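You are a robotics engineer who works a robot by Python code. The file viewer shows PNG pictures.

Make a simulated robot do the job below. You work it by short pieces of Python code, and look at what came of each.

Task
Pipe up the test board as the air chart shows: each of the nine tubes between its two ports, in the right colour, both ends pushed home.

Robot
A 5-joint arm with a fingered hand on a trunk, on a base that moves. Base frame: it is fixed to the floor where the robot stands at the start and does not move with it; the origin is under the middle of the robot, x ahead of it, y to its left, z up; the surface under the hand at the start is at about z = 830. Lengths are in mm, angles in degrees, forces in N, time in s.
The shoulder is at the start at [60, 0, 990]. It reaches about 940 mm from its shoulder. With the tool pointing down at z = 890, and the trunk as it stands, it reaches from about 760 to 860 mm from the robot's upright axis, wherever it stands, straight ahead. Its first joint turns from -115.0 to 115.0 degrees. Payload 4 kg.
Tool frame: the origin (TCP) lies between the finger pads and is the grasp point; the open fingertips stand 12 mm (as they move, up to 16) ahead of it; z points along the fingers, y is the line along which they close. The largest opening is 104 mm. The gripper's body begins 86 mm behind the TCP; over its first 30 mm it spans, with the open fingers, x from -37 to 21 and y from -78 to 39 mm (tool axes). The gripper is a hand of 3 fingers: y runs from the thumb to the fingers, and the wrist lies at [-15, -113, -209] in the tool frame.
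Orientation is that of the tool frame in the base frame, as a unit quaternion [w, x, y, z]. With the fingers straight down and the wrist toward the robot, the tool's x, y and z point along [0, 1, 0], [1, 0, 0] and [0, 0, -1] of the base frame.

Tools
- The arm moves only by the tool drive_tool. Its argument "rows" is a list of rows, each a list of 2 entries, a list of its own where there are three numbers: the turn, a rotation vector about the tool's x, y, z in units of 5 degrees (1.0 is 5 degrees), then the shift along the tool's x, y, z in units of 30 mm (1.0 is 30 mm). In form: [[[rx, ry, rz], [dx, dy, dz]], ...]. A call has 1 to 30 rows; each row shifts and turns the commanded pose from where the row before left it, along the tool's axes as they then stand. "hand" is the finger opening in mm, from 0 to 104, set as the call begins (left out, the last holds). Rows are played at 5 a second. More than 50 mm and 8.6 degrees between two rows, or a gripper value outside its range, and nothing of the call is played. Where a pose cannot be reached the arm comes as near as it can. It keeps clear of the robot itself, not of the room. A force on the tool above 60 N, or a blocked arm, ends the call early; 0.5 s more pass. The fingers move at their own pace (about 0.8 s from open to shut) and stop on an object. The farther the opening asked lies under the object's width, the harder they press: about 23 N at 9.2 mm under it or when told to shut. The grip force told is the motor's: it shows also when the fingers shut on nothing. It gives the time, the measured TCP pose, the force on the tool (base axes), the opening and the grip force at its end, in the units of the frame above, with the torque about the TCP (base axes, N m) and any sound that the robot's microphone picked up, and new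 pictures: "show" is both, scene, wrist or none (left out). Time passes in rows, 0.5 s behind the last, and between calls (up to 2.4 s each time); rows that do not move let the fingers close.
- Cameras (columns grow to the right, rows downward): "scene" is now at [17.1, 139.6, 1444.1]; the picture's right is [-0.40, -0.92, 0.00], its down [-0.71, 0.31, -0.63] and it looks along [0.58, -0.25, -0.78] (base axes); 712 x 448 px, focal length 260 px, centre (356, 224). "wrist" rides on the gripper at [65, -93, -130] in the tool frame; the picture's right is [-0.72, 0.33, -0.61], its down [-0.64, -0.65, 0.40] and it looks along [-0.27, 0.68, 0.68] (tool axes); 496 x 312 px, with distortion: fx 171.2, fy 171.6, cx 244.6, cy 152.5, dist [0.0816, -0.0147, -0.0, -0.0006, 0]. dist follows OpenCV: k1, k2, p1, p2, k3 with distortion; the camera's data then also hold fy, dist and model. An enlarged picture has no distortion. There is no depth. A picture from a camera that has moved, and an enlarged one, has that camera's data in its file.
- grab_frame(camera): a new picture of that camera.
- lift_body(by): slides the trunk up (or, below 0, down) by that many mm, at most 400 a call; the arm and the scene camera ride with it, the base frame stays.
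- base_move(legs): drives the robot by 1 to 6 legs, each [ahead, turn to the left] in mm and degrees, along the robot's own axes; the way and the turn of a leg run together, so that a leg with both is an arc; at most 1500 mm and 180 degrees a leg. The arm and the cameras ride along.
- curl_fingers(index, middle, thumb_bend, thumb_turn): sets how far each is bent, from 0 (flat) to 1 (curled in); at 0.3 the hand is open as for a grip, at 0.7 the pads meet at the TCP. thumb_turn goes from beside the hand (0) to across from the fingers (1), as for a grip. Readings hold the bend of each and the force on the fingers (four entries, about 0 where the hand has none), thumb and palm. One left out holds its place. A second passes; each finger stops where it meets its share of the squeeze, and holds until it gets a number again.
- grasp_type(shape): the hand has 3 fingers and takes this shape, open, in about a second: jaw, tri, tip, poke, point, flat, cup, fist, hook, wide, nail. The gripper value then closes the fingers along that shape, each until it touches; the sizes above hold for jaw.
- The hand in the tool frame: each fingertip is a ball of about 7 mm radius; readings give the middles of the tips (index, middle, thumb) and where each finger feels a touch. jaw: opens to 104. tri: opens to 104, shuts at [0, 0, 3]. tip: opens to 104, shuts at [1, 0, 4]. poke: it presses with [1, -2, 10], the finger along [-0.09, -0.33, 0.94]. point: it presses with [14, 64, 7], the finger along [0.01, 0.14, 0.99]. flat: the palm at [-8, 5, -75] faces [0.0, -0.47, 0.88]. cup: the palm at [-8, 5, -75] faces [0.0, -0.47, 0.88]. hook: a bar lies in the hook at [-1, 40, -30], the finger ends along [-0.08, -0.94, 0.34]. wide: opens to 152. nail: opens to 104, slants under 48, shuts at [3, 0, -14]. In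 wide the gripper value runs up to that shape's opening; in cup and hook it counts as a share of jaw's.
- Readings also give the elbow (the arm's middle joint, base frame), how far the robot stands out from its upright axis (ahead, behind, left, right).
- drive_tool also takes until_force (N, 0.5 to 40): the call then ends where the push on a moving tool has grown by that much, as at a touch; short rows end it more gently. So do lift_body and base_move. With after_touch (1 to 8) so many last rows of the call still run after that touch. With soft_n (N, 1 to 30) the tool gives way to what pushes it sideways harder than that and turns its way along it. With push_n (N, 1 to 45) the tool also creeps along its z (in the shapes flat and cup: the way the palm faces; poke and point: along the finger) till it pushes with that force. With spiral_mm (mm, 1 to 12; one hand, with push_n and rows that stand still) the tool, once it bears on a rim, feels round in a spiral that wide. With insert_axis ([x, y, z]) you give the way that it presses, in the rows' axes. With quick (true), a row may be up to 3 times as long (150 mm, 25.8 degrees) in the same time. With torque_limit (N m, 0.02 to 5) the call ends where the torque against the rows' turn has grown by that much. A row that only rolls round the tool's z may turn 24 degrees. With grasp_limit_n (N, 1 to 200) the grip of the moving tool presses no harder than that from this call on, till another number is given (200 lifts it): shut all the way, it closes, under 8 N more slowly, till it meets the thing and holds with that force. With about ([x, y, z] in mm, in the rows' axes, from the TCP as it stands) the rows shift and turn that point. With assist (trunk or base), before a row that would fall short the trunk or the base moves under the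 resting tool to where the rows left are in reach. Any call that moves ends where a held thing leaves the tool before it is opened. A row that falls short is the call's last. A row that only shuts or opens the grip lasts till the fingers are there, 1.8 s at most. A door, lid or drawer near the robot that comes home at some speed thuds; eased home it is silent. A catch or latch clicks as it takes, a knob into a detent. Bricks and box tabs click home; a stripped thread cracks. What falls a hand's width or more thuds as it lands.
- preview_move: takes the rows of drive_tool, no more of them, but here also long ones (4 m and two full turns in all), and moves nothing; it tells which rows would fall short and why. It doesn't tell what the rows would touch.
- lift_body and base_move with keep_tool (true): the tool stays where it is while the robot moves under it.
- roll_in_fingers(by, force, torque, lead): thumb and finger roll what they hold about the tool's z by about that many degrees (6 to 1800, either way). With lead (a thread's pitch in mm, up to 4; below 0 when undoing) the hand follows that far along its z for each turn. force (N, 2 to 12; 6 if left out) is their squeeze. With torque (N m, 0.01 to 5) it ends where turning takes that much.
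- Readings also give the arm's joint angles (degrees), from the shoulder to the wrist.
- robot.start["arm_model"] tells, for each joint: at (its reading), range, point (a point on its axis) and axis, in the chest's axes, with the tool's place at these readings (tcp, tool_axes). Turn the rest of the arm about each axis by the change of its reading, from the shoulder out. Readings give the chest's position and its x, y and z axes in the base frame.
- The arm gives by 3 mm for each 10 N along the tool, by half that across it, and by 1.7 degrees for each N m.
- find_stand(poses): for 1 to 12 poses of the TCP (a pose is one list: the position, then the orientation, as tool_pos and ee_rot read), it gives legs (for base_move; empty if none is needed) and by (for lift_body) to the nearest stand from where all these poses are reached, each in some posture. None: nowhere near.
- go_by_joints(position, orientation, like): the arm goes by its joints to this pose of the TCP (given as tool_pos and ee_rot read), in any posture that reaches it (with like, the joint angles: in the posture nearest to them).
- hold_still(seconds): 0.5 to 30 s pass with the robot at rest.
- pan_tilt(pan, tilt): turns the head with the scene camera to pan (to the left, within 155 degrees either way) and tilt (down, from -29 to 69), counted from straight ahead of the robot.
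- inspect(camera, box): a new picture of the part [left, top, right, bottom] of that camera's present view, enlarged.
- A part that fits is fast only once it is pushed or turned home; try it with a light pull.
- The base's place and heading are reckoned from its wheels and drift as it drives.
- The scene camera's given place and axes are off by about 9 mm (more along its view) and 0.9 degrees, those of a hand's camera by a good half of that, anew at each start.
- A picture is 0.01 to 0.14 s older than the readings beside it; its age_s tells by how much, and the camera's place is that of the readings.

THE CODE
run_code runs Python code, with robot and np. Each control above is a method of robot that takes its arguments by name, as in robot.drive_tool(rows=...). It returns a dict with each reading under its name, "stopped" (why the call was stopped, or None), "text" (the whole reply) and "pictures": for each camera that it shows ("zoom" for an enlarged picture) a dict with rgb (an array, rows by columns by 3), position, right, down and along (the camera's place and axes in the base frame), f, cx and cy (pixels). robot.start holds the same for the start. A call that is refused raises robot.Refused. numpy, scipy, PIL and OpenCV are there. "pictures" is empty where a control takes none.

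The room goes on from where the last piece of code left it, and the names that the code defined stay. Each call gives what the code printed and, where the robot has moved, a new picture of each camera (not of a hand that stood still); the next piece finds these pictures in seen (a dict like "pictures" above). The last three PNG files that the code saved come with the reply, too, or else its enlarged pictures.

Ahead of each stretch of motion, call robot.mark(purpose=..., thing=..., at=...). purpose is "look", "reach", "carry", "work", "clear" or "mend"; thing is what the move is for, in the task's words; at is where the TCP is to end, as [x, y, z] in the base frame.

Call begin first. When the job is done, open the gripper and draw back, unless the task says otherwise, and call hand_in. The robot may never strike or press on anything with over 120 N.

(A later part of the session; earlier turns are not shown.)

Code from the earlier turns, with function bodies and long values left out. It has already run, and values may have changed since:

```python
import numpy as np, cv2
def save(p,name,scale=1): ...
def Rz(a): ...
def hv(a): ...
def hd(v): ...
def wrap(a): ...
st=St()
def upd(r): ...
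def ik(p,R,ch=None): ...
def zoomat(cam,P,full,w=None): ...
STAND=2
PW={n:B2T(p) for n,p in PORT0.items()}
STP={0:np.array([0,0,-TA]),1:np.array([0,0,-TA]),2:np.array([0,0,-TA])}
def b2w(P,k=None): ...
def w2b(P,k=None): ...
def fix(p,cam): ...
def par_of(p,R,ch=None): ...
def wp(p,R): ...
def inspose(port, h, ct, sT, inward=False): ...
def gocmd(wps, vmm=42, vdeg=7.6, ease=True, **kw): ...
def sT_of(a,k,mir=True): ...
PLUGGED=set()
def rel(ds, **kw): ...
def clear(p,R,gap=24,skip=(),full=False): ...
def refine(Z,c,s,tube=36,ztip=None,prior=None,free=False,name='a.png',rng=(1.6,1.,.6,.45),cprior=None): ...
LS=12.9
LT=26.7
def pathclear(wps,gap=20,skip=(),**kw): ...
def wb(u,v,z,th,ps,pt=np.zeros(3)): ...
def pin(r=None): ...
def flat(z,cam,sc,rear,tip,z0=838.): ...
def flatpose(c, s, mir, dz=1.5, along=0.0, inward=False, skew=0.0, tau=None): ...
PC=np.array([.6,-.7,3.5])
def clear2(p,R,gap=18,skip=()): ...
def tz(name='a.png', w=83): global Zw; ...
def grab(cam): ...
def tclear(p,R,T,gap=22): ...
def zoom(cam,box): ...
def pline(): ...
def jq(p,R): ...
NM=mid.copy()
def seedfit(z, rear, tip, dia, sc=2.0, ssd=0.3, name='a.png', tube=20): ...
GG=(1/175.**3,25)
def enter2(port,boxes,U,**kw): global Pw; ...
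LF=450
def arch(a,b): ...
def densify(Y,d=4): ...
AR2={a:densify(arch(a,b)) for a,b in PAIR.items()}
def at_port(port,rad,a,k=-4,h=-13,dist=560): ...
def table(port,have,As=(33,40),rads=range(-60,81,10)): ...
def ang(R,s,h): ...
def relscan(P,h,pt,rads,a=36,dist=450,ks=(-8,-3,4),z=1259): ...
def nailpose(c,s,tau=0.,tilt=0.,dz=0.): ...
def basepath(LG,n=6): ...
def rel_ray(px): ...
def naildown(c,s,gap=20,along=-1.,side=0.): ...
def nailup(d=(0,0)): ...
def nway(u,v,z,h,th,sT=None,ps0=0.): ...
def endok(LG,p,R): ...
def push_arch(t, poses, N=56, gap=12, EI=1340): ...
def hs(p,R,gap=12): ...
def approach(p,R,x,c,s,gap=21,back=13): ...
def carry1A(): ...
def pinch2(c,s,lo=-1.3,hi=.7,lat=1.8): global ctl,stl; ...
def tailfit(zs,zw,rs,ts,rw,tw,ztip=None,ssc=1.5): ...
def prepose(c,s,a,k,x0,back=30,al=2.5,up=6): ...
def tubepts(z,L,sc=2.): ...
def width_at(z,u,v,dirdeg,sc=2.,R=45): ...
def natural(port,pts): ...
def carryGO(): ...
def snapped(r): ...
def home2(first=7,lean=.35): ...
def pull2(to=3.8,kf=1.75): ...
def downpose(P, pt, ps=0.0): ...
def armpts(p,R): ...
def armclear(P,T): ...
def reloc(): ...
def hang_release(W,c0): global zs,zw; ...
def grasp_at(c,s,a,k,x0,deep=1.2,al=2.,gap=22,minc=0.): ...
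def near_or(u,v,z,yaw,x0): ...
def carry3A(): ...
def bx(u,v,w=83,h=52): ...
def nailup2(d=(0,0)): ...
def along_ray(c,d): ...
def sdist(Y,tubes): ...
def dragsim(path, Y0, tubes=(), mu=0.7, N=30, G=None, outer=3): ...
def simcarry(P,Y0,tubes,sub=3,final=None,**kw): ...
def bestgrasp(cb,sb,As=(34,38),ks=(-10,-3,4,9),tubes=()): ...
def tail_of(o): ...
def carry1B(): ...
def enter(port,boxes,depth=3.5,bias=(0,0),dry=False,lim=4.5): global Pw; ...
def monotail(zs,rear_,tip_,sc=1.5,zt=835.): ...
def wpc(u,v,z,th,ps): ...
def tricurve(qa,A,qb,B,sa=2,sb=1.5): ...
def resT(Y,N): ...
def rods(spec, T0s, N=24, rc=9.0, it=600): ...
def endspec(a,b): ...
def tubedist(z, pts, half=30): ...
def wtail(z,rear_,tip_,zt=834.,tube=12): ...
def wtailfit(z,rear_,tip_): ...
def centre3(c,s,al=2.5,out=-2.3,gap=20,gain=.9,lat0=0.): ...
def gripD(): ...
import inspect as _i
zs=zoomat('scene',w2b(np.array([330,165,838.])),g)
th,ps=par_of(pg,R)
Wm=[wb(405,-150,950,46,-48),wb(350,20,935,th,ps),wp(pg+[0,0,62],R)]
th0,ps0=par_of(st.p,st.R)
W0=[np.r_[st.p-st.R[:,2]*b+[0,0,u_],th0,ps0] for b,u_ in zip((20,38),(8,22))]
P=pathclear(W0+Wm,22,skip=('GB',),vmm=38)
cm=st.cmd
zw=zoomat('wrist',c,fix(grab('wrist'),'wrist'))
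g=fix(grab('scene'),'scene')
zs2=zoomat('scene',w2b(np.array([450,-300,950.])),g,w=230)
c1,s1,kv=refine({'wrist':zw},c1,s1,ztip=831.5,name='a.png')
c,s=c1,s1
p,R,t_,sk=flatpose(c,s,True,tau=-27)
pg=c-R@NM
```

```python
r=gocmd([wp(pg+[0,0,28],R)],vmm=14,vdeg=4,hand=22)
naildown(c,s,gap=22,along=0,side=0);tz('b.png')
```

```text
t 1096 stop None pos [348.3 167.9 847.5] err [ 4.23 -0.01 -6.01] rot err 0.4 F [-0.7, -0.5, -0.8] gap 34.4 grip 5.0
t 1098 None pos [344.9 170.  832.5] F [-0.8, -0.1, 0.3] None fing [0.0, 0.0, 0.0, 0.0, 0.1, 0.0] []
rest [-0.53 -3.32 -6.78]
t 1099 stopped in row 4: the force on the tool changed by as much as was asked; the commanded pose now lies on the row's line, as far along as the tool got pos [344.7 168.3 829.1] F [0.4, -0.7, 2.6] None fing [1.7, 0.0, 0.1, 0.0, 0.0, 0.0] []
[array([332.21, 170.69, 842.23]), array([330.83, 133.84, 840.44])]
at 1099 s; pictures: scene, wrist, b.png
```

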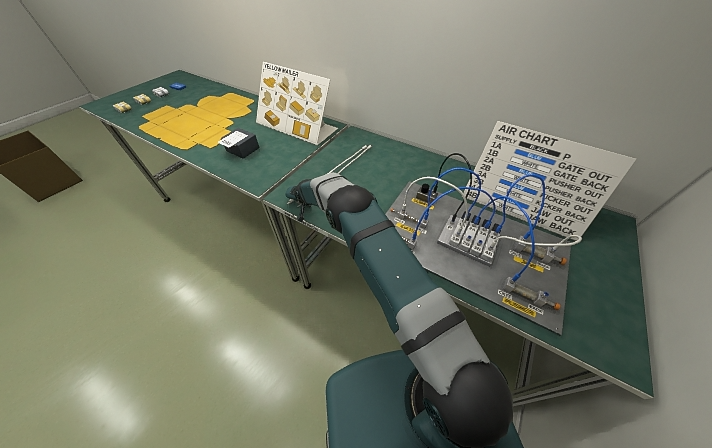

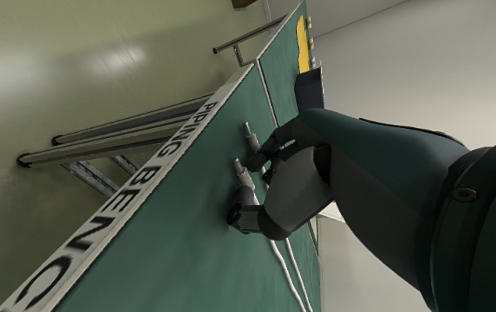

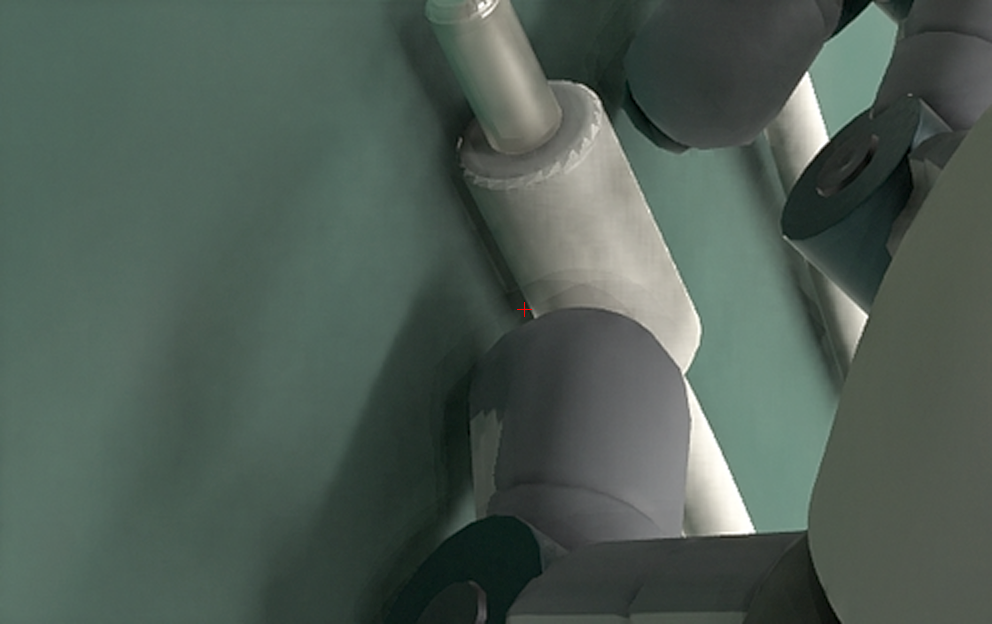

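```python
print(st.r['touch'],st.r['fingertips']);T_=st.r['touch'][0]
if T_: print(b2w(st.p+st.R@np.array(T_)))
g=fix(grab('scene'),'scene');zs=zoomat('scene',c,g);save(zs,'s.png',1.4)
z=zoom('wrist',[215,115,315,178]);save(z,'a.png',2)
```

```text
[[2.8, 36.9, -13.8], None, None] [[1.4, 18.2, -14.4], [-8.0, -4.0, -46.6], [2.5, -18.7, -15.2]]
[331.27 189.43 842.06]
at 1099 s; pictures: s.png, a.png
```

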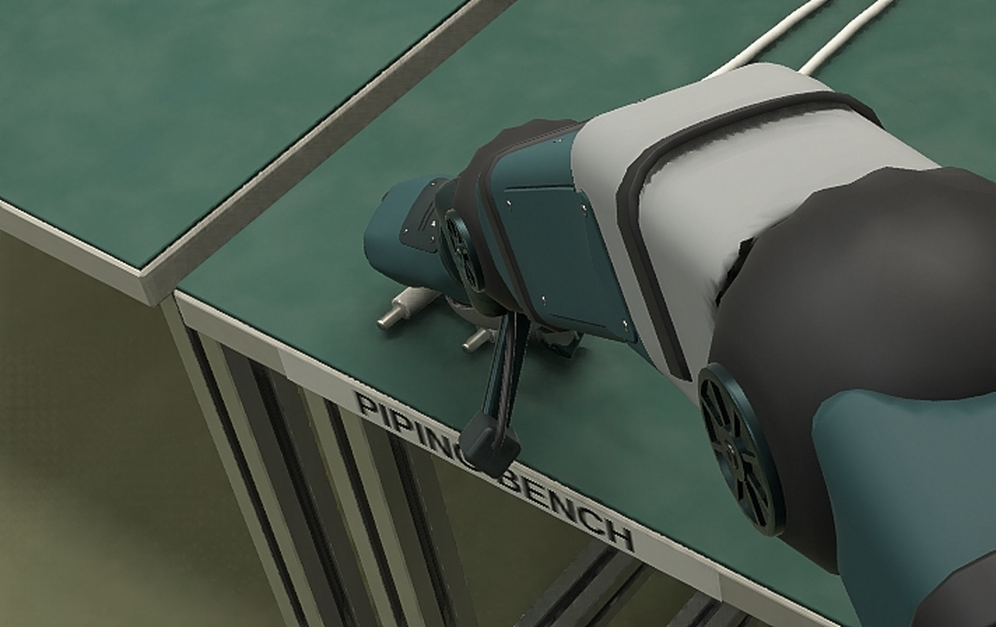

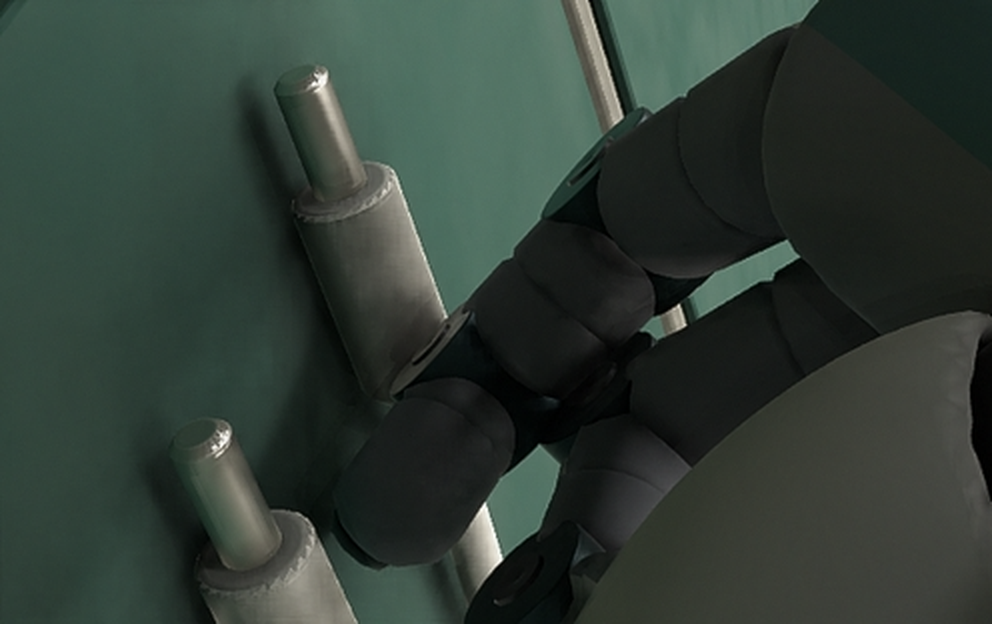

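```python
u=pline()*[1,1,0];u/=np.linalg.norm(u)
rel([-u*1.7+[0,0,.3],-u*1.3+[-.5,0,0]],hand=18)
r=rel([[0,0,-2]]*4,until_force=2.5);F=np.array(st.r['fingertips'],float);print([b2w(st.p+st.R@f) for f in F[[0,2]]],st.r['touch']);tz('b.png')
```

```text
t 1100 None pos [342.8 166.6 829.1] F [0.3, 0.0, -0.6] None fing [0.0, 0.1, 0.1, 0.0, 0.0, 0.0] []
t 1101 stopped in row 3: the force on the tool changed by as much as was asked; the commanded pose now lies on the row's line, as far along as the tool got pos [343.8 165.  827.7] F [-0.3, -0.3, 2.0] None fing [0.1, 0.0, 0.0, 0.1, 0.9, 0.0] []
[array([329.85, 166.45, 839.79]), array([330.44, 132.64, 839.05])] [None, None, [8.0, -15.0, -8.7]]
at 1101 s; pictures: scene, wrist, b.png
```

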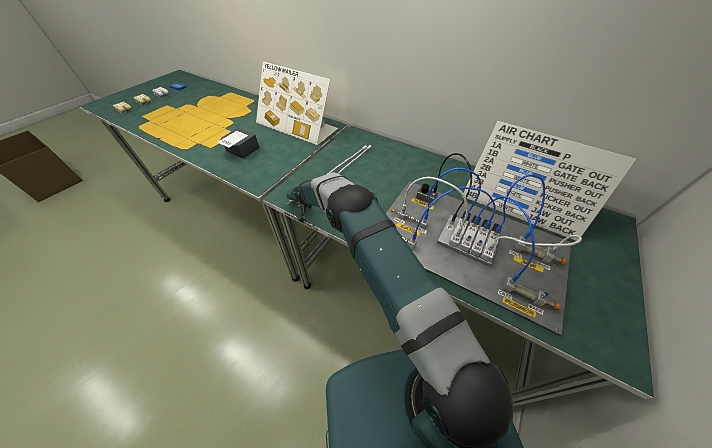

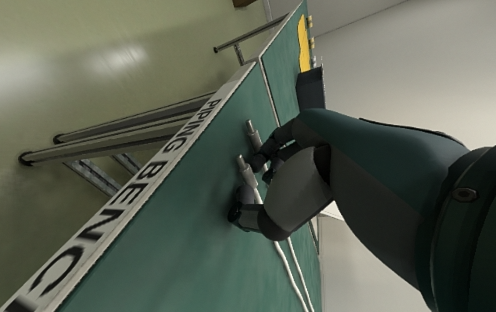

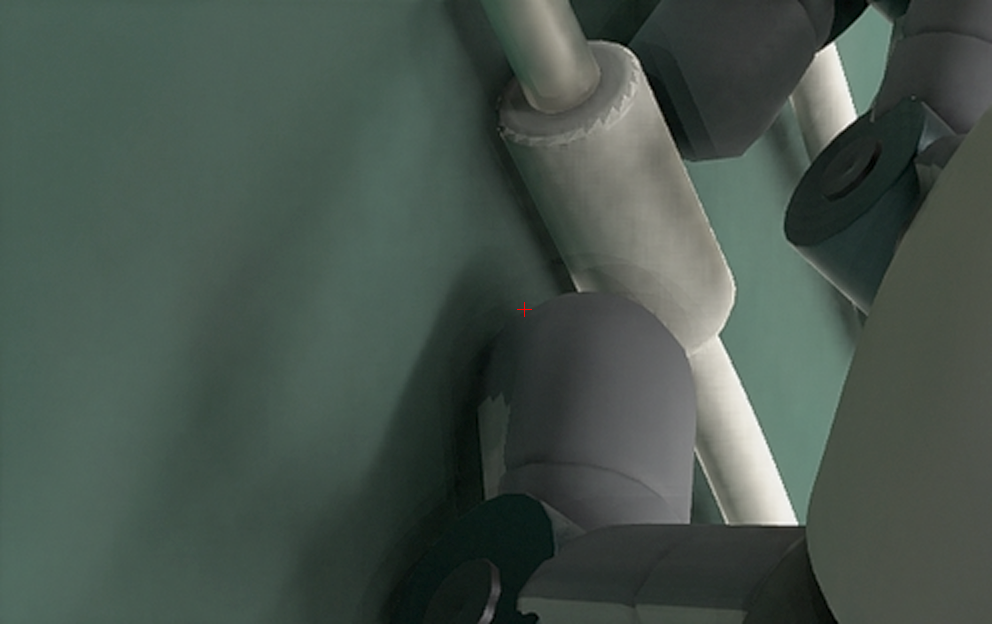

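```python
nailup2(d=(-6,-6))
```

```text
t 1104 None gap 7.2 grip 4.8 [6.7, 0.1, 0.0, 0.0, 4.3, 0.1] [[2.7, 10.2, -13.0], [-8.6, -3.2, -56.6], [2.2, -12.8, -16.3]] [[3.9, 5.0, -10.1], None, [1.2, -7.4, -11.5]] [0.73, 0.27, 3.53]
t 1105 None pos [338.4 158.1 847.8] F [0.2, 0.8, 0.0] None fing [2.8, 0.1, 0.1, 0.0, 2.7, 0.0] []
t 1104.6 F 2.8 2.7 tips [  2.7  10.2 -13. ] [  2.4 -13.6 -15.1] dist 23.9 axis pt [  1.56  -2.24 -10.37] bias [-0.88 -0.47  3.26]
6.9
at 1105 s; pictures: scene, wrist, b.png
```

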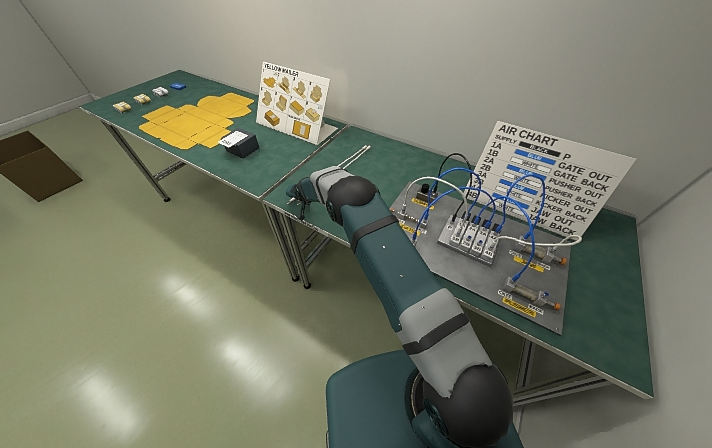

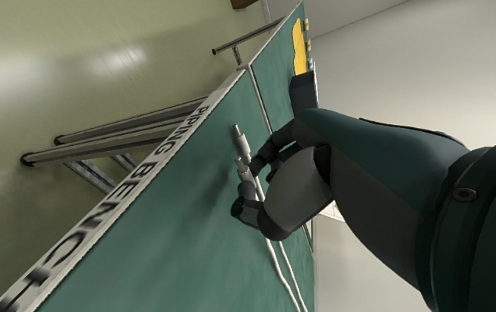

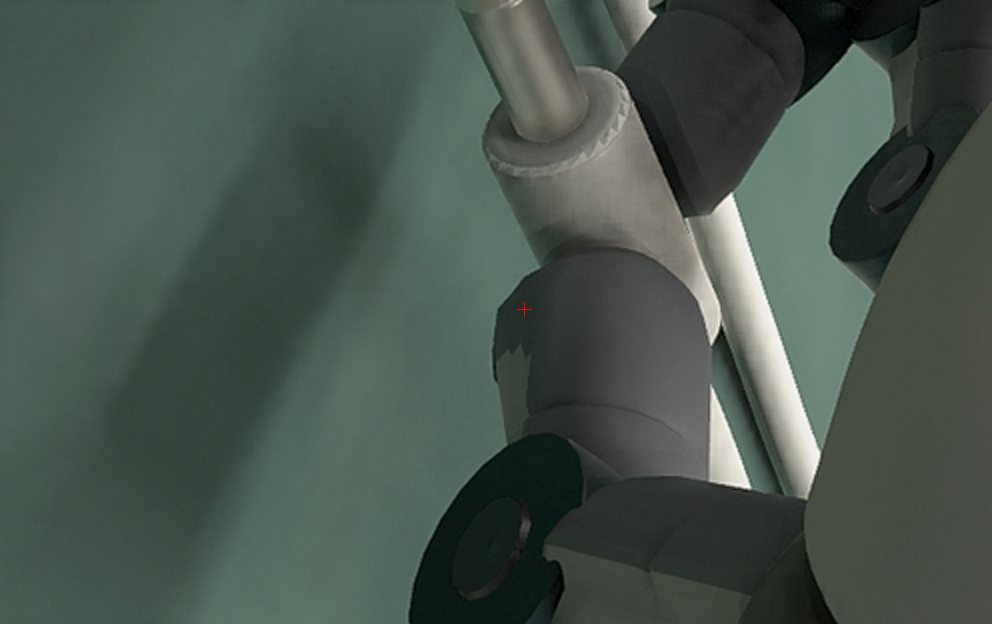

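```python
W=[nway(285,95,858,-174,41,ps0=-38),nway(225,45,848,-169,39,ps0=-39),nway(185,15,826,-166,36,ps0=-40),nway(167,6,810,-165,35,ps0=-40)]
for w in W: print(b2w(w[:3]).round(),w[3:].round())
P=pathclear(W,12,vmm=26,vdeg=5)
```

```text
[295.  98. 847.] [ 41. -44.]
[235.  49. 837.] [ 39. -48.]
[195.  20. 816.] [ 36. -49.]
[177.  11. 800.] [ 35. -49.]
n 10 all ok True qmin [-28.  54.   0.  68.   0. -44. -49.] qmax [-20.  66.   0. 112.   0.  -2. -40.]
[3.1, 3.0, 2.5, 0.8, 1.9, 20.9, 38.9, 56.7, 70.5, 77.3]
at 1105 s; pictures: none, as the robot has not moved
```

```python
robot.mark(purpose='carry',thing='white tube for 3B, plug over the bench edge',at=W[-1][:3].round().tolist())
r=gocmd(W,vmm=26,vdeg=5);pin();tz('b.png')
g=fix(grab('scene'),'scene');zs=zoomat('scene',w2b(np.array([300,60,830.])),g,w=200);save(zs,'s.png',1.4)
```

```text
t 1107 stop None pos [176.1  34.9 800.6] err [0.32 1.2  0.52] rot err 0.2 F [0.7, 1.0, 0.5] gap 6.9 grip 3.5
t 1107.1 F 2.6 2.6 tips [  3.8   9.6 -15.2] [  3.1 -13.4 -15.2] dist 23.0 axis pt [  2.7   -1.58 -10.59] bias [-0.7   0.34  4.33]
at 1107 s; pictures: scene, wrist, b.png, s.png
```

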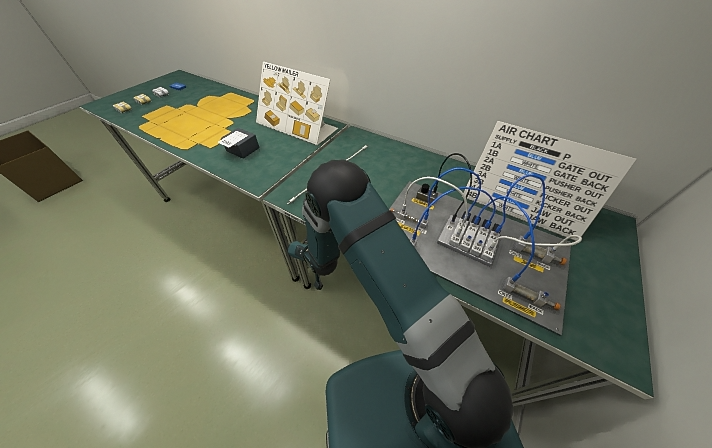

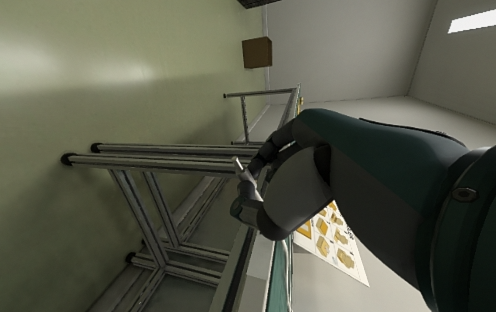

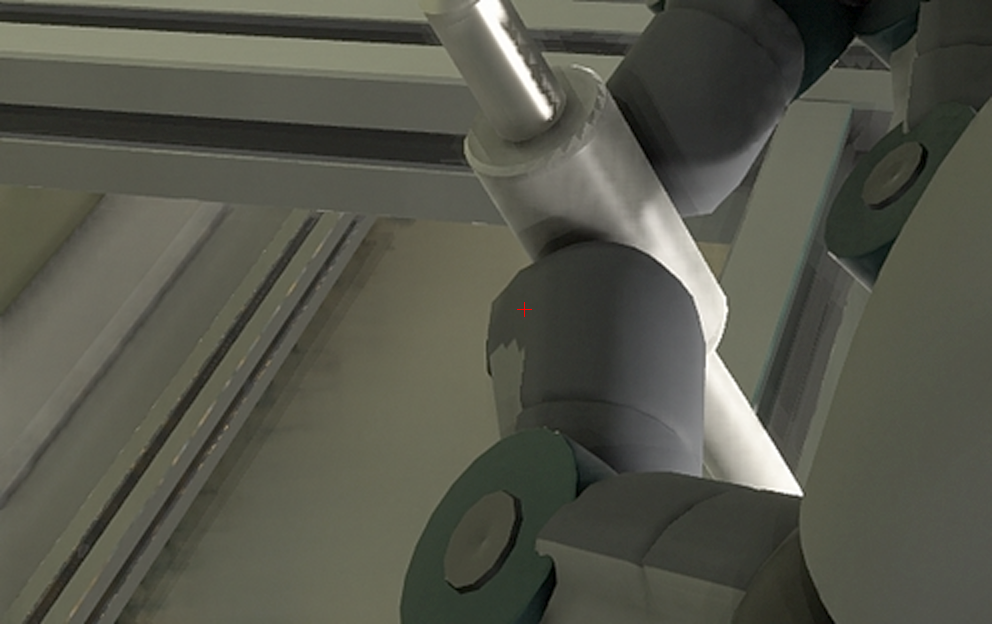

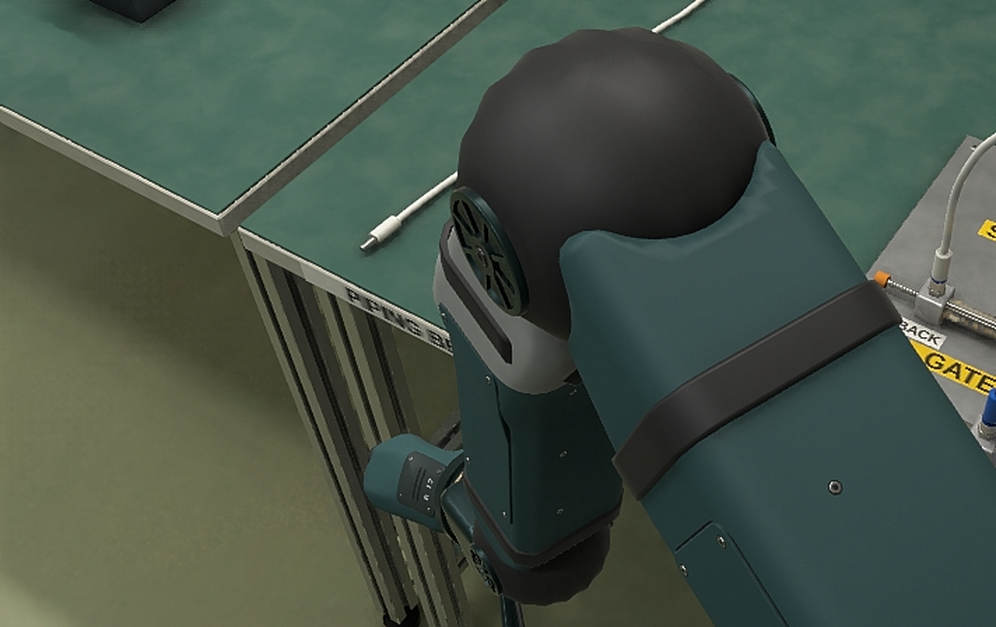

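```python
c0=w2b(np.array([176,15,785.]));s0=hv(-168-STP[STAND][2])*np.cos(np.radians(35));s0[2]=-np.sin(np.radians(35))
p,R,x,pre=prepose(c0,s0,39,-3,(88,0));print(x,b2w(p),b2w(pre),jq(p,R),clear2(p,R,22))
th0,ps0=par_of(st.p,st.R)
TH=densify(np.array([b2w(c0+LT*s0),b2w(c0),b2w(c0-LS*s0),[225,26,818],[266,35,835],[330,52,838]]))
W=[np.r_[st.p+[-3,-3,14],th0+8,ps0+8],np.r_[pre,x]]
P=pathclear(W,32,vmm=22,vdeg=8);print([tclear(a,b,TH,32)[0] for a,b in P]);print(tclear(pre,R,TH,104),clear(pre,R,104))
```

```text
[91.72  2.5 ] [179.81  17.56 788.73] [167.95  39.62 811.72] (True, [-25, 72, 58, 52, 2]) (73.3, 33.5, [-3.0, 26.0, -82.0])
n 12 all ok True qmin [-28.  51.   0.  53.   0. -39. -46.] qmax [-26.  72.   0. 112.   0.  57.   2.]
[76.2, 79.5, 82.2, 85.0, 83.4, 79.2, 75.1, 71.1, 65.9, 59.0, 52.9, 50.2]
[15, 19, 18, 17, 17, 17, 17, 19, 21, 24, 27, 29]
(40, [-10.0, 21.0, -34.0]) (48.3, [-12.0, 33.0, -72.0])
at 1107 s; pictures: none, as the robot has not moved
```

```python
robot.mark(purpose='reach',thing='hanging plug of the white tube for 3B',at=p.round().tolist())
hang_release(W,c0)
g=fix(grab('scene'),'scene');zs=zoomat('scene',c0,g);save(zs,'s.png',1.4)
```

```text
t 1109 None gap 32.0 grip 0.1 [0.0, 0.0, 0.1, 0.1, 0.0, 0.1] [[1.6, 23.5, -12.7], [-9.8, -4.1, -47.9], [2.4, -23.9, -15.2]] None [0.17, 0.09, -0.04]
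t 1112 stop None pos [168.5  61.3 812.3] err [ 0.65 -1.03  0.58] rot err 0.2 F [-0.7, -0.6, 0.1] gap 32.0 grip 0.0
(49.5, [-12.0, 33.0, -72.0])
at 1113 s; pictures: scene, wrist, a.png, s.png
```

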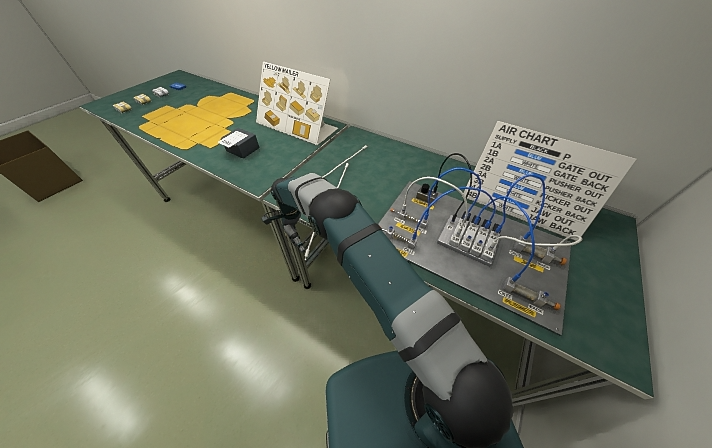

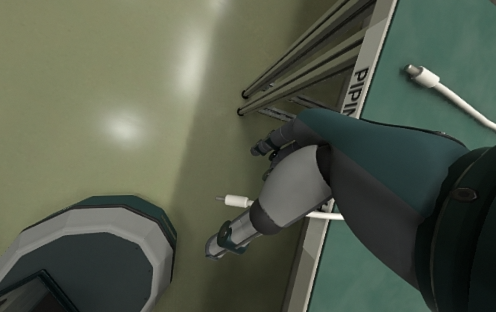

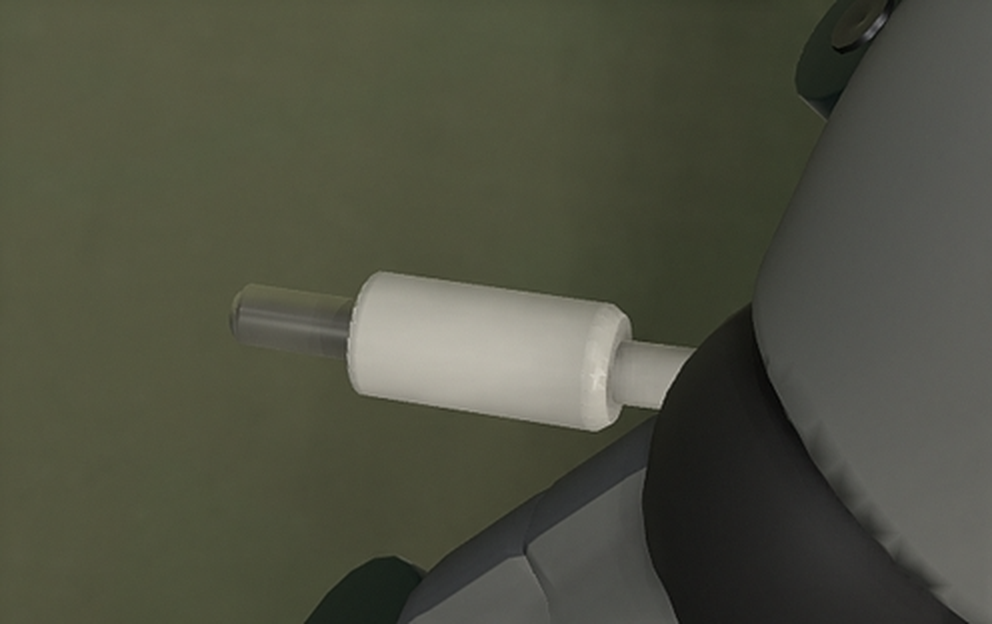

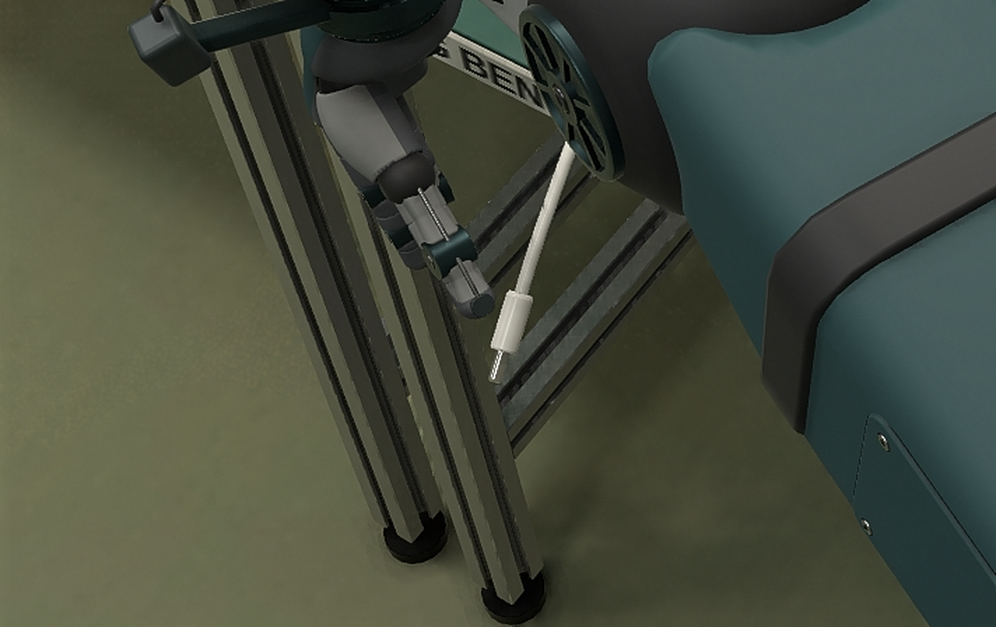

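```python
c,s=seedfit(zw,(612,368),(236,313),124,name='a.png')
c2,s2,_=refine({'wrist':zw,'scene':zs},c,s,name='b.png');print(b2w(c2),hd(s2)+STP[STAND][2],np.degrees(np.arcsin(s2[2])))
g=fix(grab('scene'),'scene');z=zoomat('scene',w2b(np.array([650,140,835.])),g);save(z,'s.png',1.4)
```

```text
cost 4 n [47] c [174.57  34.55 785.11] hd -169 pitch -33 sd [0.3  0.28 0.82] [0.3 1.9] 
score 93 board [175.87  12.16 785.11] hd -166 pitch -33
outward 34.4 along 11.4 toward index 2.3 skew -4 a,k [40. -4.]
cost 18 n [46, 64] c [175.19  33.97 783.42] hd -169 pitch -33 sd [0.08 0.04 0.1 ] [0.1 0.4] 
[176.51  11.61 783.42] -166.57492658503543 -32.688144739094064
at 1115 s; pictures: a.png, b.png, s.png
```

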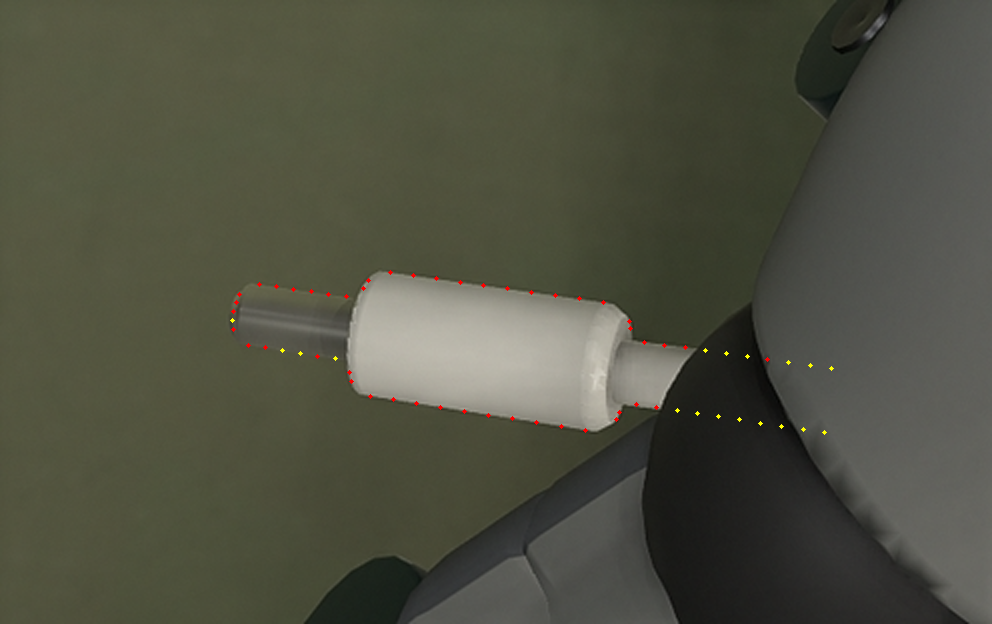

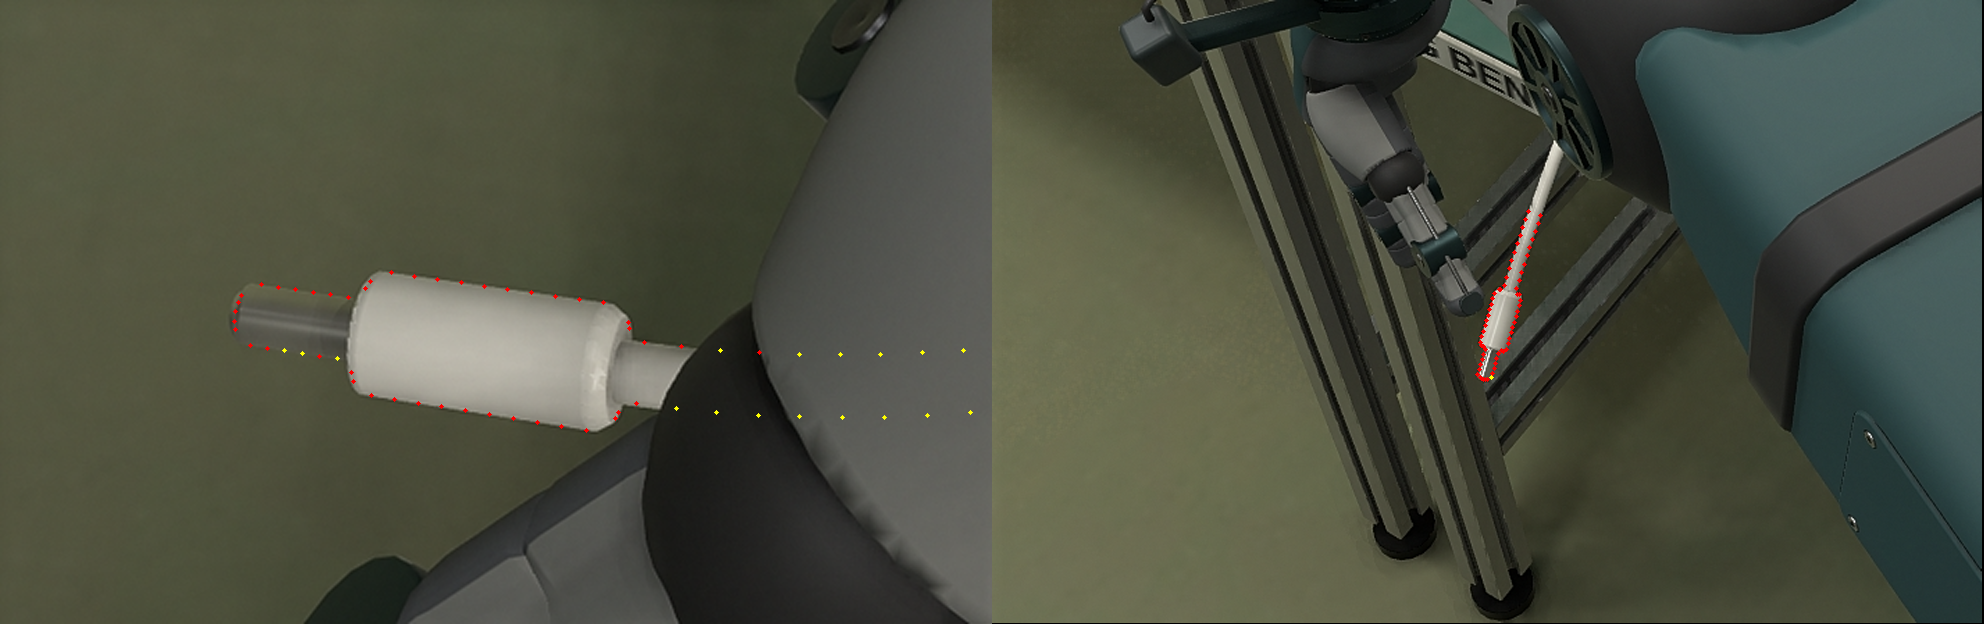

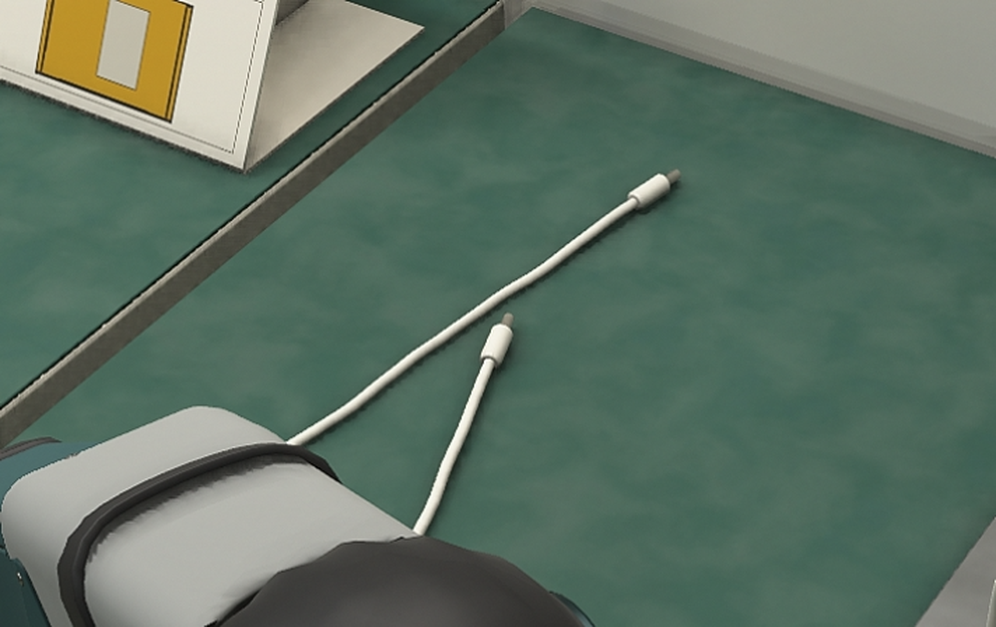

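```python
c,s=c2,s2
zt=z;ct_,st_=flat(zt,'scene',1.4,(491,361),(510,315));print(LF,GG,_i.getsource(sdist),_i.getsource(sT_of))
for port in ('3B','2B','KB','PB'):
  for a in (30,35,40,45):
    sT=sT_of(a,-3,True);p_,R_=inspose(port,-13,PC+2.5*sT,sT)
    print(port,a,np.round(par_of(p_,R_)),jq(p_,R_),clear2(p_,R_,12,skip=(port,)),{k:tclear(p_,R_,AR2[k],12)[0] for k in ('1B','2A','3A','4A','4B')})
```

```text
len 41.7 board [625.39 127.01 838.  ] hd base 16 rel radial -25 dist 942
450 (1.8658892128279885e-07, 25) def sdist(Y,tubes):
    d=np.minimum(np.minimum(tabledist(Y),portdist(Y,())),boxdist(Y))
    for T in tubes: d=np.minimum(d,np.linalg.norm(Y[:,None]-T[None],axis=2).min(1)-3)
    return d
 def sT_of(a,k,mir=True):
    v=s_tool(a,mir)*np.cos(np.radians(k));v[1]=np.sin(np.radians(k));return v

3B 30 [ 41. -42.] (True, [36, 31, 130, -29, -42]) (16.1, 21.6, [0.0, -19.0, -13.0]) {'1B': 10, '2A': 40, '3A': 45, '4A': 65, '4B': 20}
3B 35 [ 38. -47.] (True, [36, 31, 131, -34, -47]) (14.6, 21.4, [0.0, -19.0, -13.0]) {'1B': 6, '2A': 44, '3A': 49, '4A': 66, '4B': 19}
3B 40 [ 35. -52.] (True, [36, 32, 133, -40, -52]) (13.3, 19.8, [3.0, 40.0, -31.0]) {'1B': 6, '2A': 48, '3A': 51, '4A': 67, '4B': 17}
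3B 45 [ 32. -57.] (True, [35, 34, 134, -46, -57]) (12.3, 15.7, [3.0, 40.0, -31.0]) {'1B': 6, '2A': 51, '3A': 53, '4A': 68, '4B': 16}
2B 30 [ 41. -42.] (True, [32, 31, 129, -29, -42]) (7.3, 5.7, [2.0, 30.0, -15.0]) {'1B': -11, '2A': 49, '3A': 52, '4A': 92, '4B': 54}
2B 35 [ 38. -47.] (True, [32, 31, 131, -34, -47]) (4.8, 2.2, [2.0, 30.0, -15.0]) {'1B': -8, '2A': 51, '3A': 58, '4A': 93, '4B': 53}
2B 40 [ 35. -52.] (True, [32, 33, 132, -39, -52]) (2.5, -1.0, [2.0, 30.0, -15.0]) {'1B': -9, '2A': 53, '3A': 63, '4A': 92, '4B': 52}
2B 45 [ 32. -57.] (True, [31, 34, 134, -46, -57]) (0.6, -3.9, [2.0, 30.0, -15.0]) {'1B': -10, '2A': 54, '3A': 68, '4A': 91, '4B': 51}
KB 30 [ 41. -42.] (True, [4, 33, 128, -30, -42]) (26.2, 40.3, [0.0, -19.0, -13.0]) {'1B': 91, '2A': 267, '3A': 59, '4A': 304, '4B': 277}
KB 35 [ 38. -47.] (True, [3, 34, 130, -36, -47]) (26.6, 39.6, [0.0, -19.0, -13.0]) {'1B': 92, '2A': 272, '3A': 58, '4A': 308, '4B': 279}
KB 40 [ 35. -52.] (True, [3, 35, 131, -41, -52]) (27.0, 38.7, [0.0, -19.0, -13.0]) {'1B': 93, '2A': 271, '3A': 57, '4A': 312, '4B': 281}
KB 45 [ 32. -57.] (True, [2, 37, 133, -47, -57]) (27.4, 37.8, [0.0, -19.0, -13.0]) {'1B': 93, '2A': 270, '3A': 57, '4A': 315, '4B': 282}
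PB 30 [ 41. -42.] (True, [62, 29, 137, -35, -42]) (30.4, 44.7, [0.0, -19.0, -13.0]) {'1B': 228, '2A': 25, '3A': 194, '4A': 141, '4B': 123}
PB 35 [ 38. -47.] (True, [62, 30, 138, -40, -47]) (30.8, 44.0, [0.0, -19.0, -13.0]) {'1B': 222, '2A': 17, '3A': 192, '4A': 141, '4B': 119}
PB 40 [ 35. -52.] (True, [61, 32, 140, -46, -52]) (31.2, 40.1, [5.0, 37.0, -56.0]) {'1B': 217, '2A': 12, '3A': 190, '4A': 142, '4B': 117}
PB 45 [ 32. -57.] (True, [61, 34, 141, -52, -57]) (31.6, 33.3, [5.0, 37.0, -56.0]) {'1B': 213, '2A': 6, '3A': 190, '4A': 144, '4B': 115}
at 1115 s; pictures: none, as the robot has not moved
```

```python
def yawscan(port,a,k,extra=(),gap=12,yaws=range(-80,81,10),tubes=('1B','2A','3A','4B'),h=-13,al=2.5):
    old=set(PLUGGED);PLUGGED.update(extra)
    sT=sT_of(a,k,True);ct=PC+al*sT;p_,R_=inspose(port,h,ct,sT);P0=w2b(PW[port])
    for y in yaws:
        Rr=Rz(y)@R_;pp=P0+Rz(y)@(p_-P0)
        print(y,'pinch hd %.0f'%wrap(hd(Rr[:,1])+STP[STAND][2]),clear2(pp,Rr,gap,skip=(port,)),{t:tclear(pp,Rr,AR2[t],gap)[0] for t in tubes})
    PLUGGED.clear();PLUGGED.update(old)
yawscan('2B',35,-3,extra=('3B',),tubes=('1B','3B','2A','3A','4B'))
print();yawscan('3B',35,-3,extra=('2B',),tubes=('1B','2B','2A','3A','4B'))
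```

```text
-80 pinch hd -36 (8.6, 2.9, [0.0, -21.0, -18.0]) {'1B': -15, '3B': -21, '2A': 12, '3A': -15, '4B': 55}
-70 pinch hd -26 (11.5, 6.4, [0.0, -21.0, -18.0]) {'1B': -12, '3B': -38, '2A': 15, '3A': -30, '4B': 57}
-60 pinch hd -16 (14.6, 10.3, [0.0, -21.0, -18.0]) {'1B': -14, '3B': -29, '2A': 18, '3A': -27, '4B': 60}
-50 pinch hd -6 (17.7, 14.4, [0.0, -21.0, -18.0]) {'1B': -15, '3B': -16, '2A': 24, '3A': -16, '4B': 62}
-40 pinch hd 4 (20.8, 18.4, [0.0, -21.0, -18.0]) {'1B': -13, '3B': -1, '2A': 30, '3A': 5, '4B': 62}
-30 pinch hd 14 (17.7, 17.7, [2.0, 30.0, -15.0]) {'1B': -13, '3B': 8, '2A': 37, '3A': 22, '4B': 60}
-20 pinch hd 24 (13.9, 12.5, [2.0, 30.0, -15.0]) {'1B': -9, '3B': 11, '2A': 43, '3A': 39, '4B': 57}
-10 pinch hd 34 (9.3, 7.2, [2.0, 30.0, -15.0]) {'1B': -7, '3B': 13, '2A': 47, '3A': 52, '4B': 55}
0 pinch hd 44 (4.8, 2.2, [2.0, 30.0, -15.0]) {'1B': -8, '3B': 15, '2A': 51, '3A': 58, '4B': 53}
10 pinch hd 54 (0.5, -1.7, [2.0, 30.0, -15.0]) {'1B': -10, '3B': 16, '2A': 55, '3A': 63, '4B': 51}
20 pinch hd 64 (-2.9, -2.3, [2.0, 30.0, -15.0]) {'1B': -9, '3B': 14, '2A': 57, '3A': 68, '4B': 50}
30 pinch hd 74 (-4.6, -2.3, [2.0, 30.0, -15.0]) {'1B': -5, '3B': 13, '2A': 38, '3A': 69, '4B': 44}
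40 pinch hd 84 (-3.6, -1.6, [2.0, 30.0, -15.0]) {'1B': -1, '3B': 9, '2A': 15, '3A': 66, '4B': 37}
50 pinch hd 94 (-0.5, 2.3, [2.0, 30.0, -15.0]) {'1B': 4, '3B': 5, '2A': -8, '3A': 64, '4B': 29}
60 pinch hd 104 (3.3, 0.5, [0.0, -21.0, -18.0]) {'1B': 7, '3B': -1, '2A': -30, '3A': 62, '4B': 16}
70 pinch hd 114 (3.2, -1.0, [0.0, -21.0, -18.0]) {'1B': 11, '3B': -6, '2A': -47, '3A': 60, '4B': 1}
80 pinch hd 124 (4.3, -1.1, [0.0, -21.0, -18.0]) {'1B': 14, '3B': -11, '2A': -28, '3A': 59, '4B': -13}

-80 pinch hd -40 (7.6, 1.7, [0.0, -21.0, -18.0]) {'1B': -34, '2B': -4, '2A': 4, '3A': -33, '4B': 19}
-70 pinch hd -30 (10.4, 5.0, [0.0, -21.0, -18.0]) {'1B': -19, '2B': 1, '2A': 6, '3A': -47, '4B': 21}
-60 pinch hd -20 (13.4, 8.8, [0.0, -21.0, -18.0]) {'1B': -10, '2B': -3, '2A': 11, '3A': -26, '4B': 24}
-50 pinch hd -10 (16.5, 12.8, [0.0, -21.0, -18.0]) {'1B': -3, '2B': -4, '2A': 18, '3A': -3, '4B': 26}
-40 pinch hd -0 (19.7, 16.9, [0.0, -21.0, -18.0]) {'1B': 2, '2B': -2, '2A': 23, '3A': 20, '4B': 28}
-30 pinch hd 10 (19.2, 19.7, [2.0, 30.0, -15.0]) {'1B': 5, '2B': 2, '2A': 26, '3A': 34, '4B': 26}
-20 pinch hd 20 (15.5, 14.6, [2.0, 30.0, -15.0]) {'1B': 6, '2B': 2, '2A': 31, '3A': 40, '4B': 24}
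-10 pinch hd 30 (11.2, 9.3, [2.0, 30.0, -15.0]) {'1B': 5, '2B': 4, '2A': 37, '3A': 45, '4B': 21}
0 pinch hd 40 (6.6, 4.1, [2.0, 30.0, -15.0]) {'1B': 6, '2B': 0, '2A': 44, '3A': 49, '4B': 19}
10 pinch hd 50 (2.2, -0.5, [2.0, 30.0, -15.0]) {'1B': 11, '2B': -6, '2A': 51, '3A': 53, '4B': 16}
20 pinch hd 60 (-1.7, -2.4, [2.0, 30.0, -15.0]) {'1B': 15, '2B': -9, '2A': 39, '3A': 56, '4B': 15}
30 pinch hd 70 (-4.2, -2.4, [2.0, 30.0, -15.0]) {'1B': 17, '2B': -8, '2A': 22, '3A': 59, '4B': 14}
40 pinch hd 80 (-4.3, -2.3, [2.0, 30.0, -15.0]) {'1B': 22, '2B': -4, '2A': 5, '3A': 61, '4B': 11}
50 pinch hd 90 (-1.8, 0.5, [2.0, 30.0, -15.0]) {'1B': 28, '2B': -5, '2A': -13, '3A': 63, '4B': 7}
60 pinch hd 100 (2.0, 1.4, [0.0, -19.0, -13.0]) {'1B': 35, '2B': -26, '2A': -28, '3A': 61, '4B': 2}
70 pinch hd 110 (3.1, -0.6, [0.0, -21.0, -18.0]) {'1B': 41, '2B': -49, '2A': -30, '3A': 58, '4B': -3}
80 pinch hd 120 (3.8, -1.2, [0.0, -21.0, -18.0]) {'1B': 46, '2B': -29, '2A': -17, '3A': 56, '4B': -9}
at 1115 s; pictures: none, as the robot has not moved
```

```python
c,s=grasp_at(c,s,38,-3,(88,0),deep=2.0,al=2.5,gap=22,minc=5)
```

```text
[96.51  4.34] (73.5, 27.4, [-4.0, 13.0, -90.0]) (True, [-24, 76, 51, 60, 4])
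t 1119 stop None pos [177.6  37.1 785.2] err [-2.32  1.69 -0.67] rot err 0.1 F [0.3, -0.4, 0.3] gap 30.4 grip 6.4
t 1119 None gap 22.8 grip 0.2 [0.0, 0.0, 0.0, 0.0, 0.0, 0.0] [[-0.1, 18.3, 4.3], [-9.3, -3.6, -47.3], [0.4, -19.3, 2.9]] None [-0.31, -0.22, 0.26]
cost 2 n [38] c [172.6   35.84 783.33] hd -169 pitch -33 sd [0.24 0.28 0.85] [0.3 1.2] 
score 56
outward -2.0 along 2.4 toward index -0.7 skew -2 a,k [38. -3.]
mark -0.8
at 1119 s; pictures: scene, wrist, b.png, a.png
```

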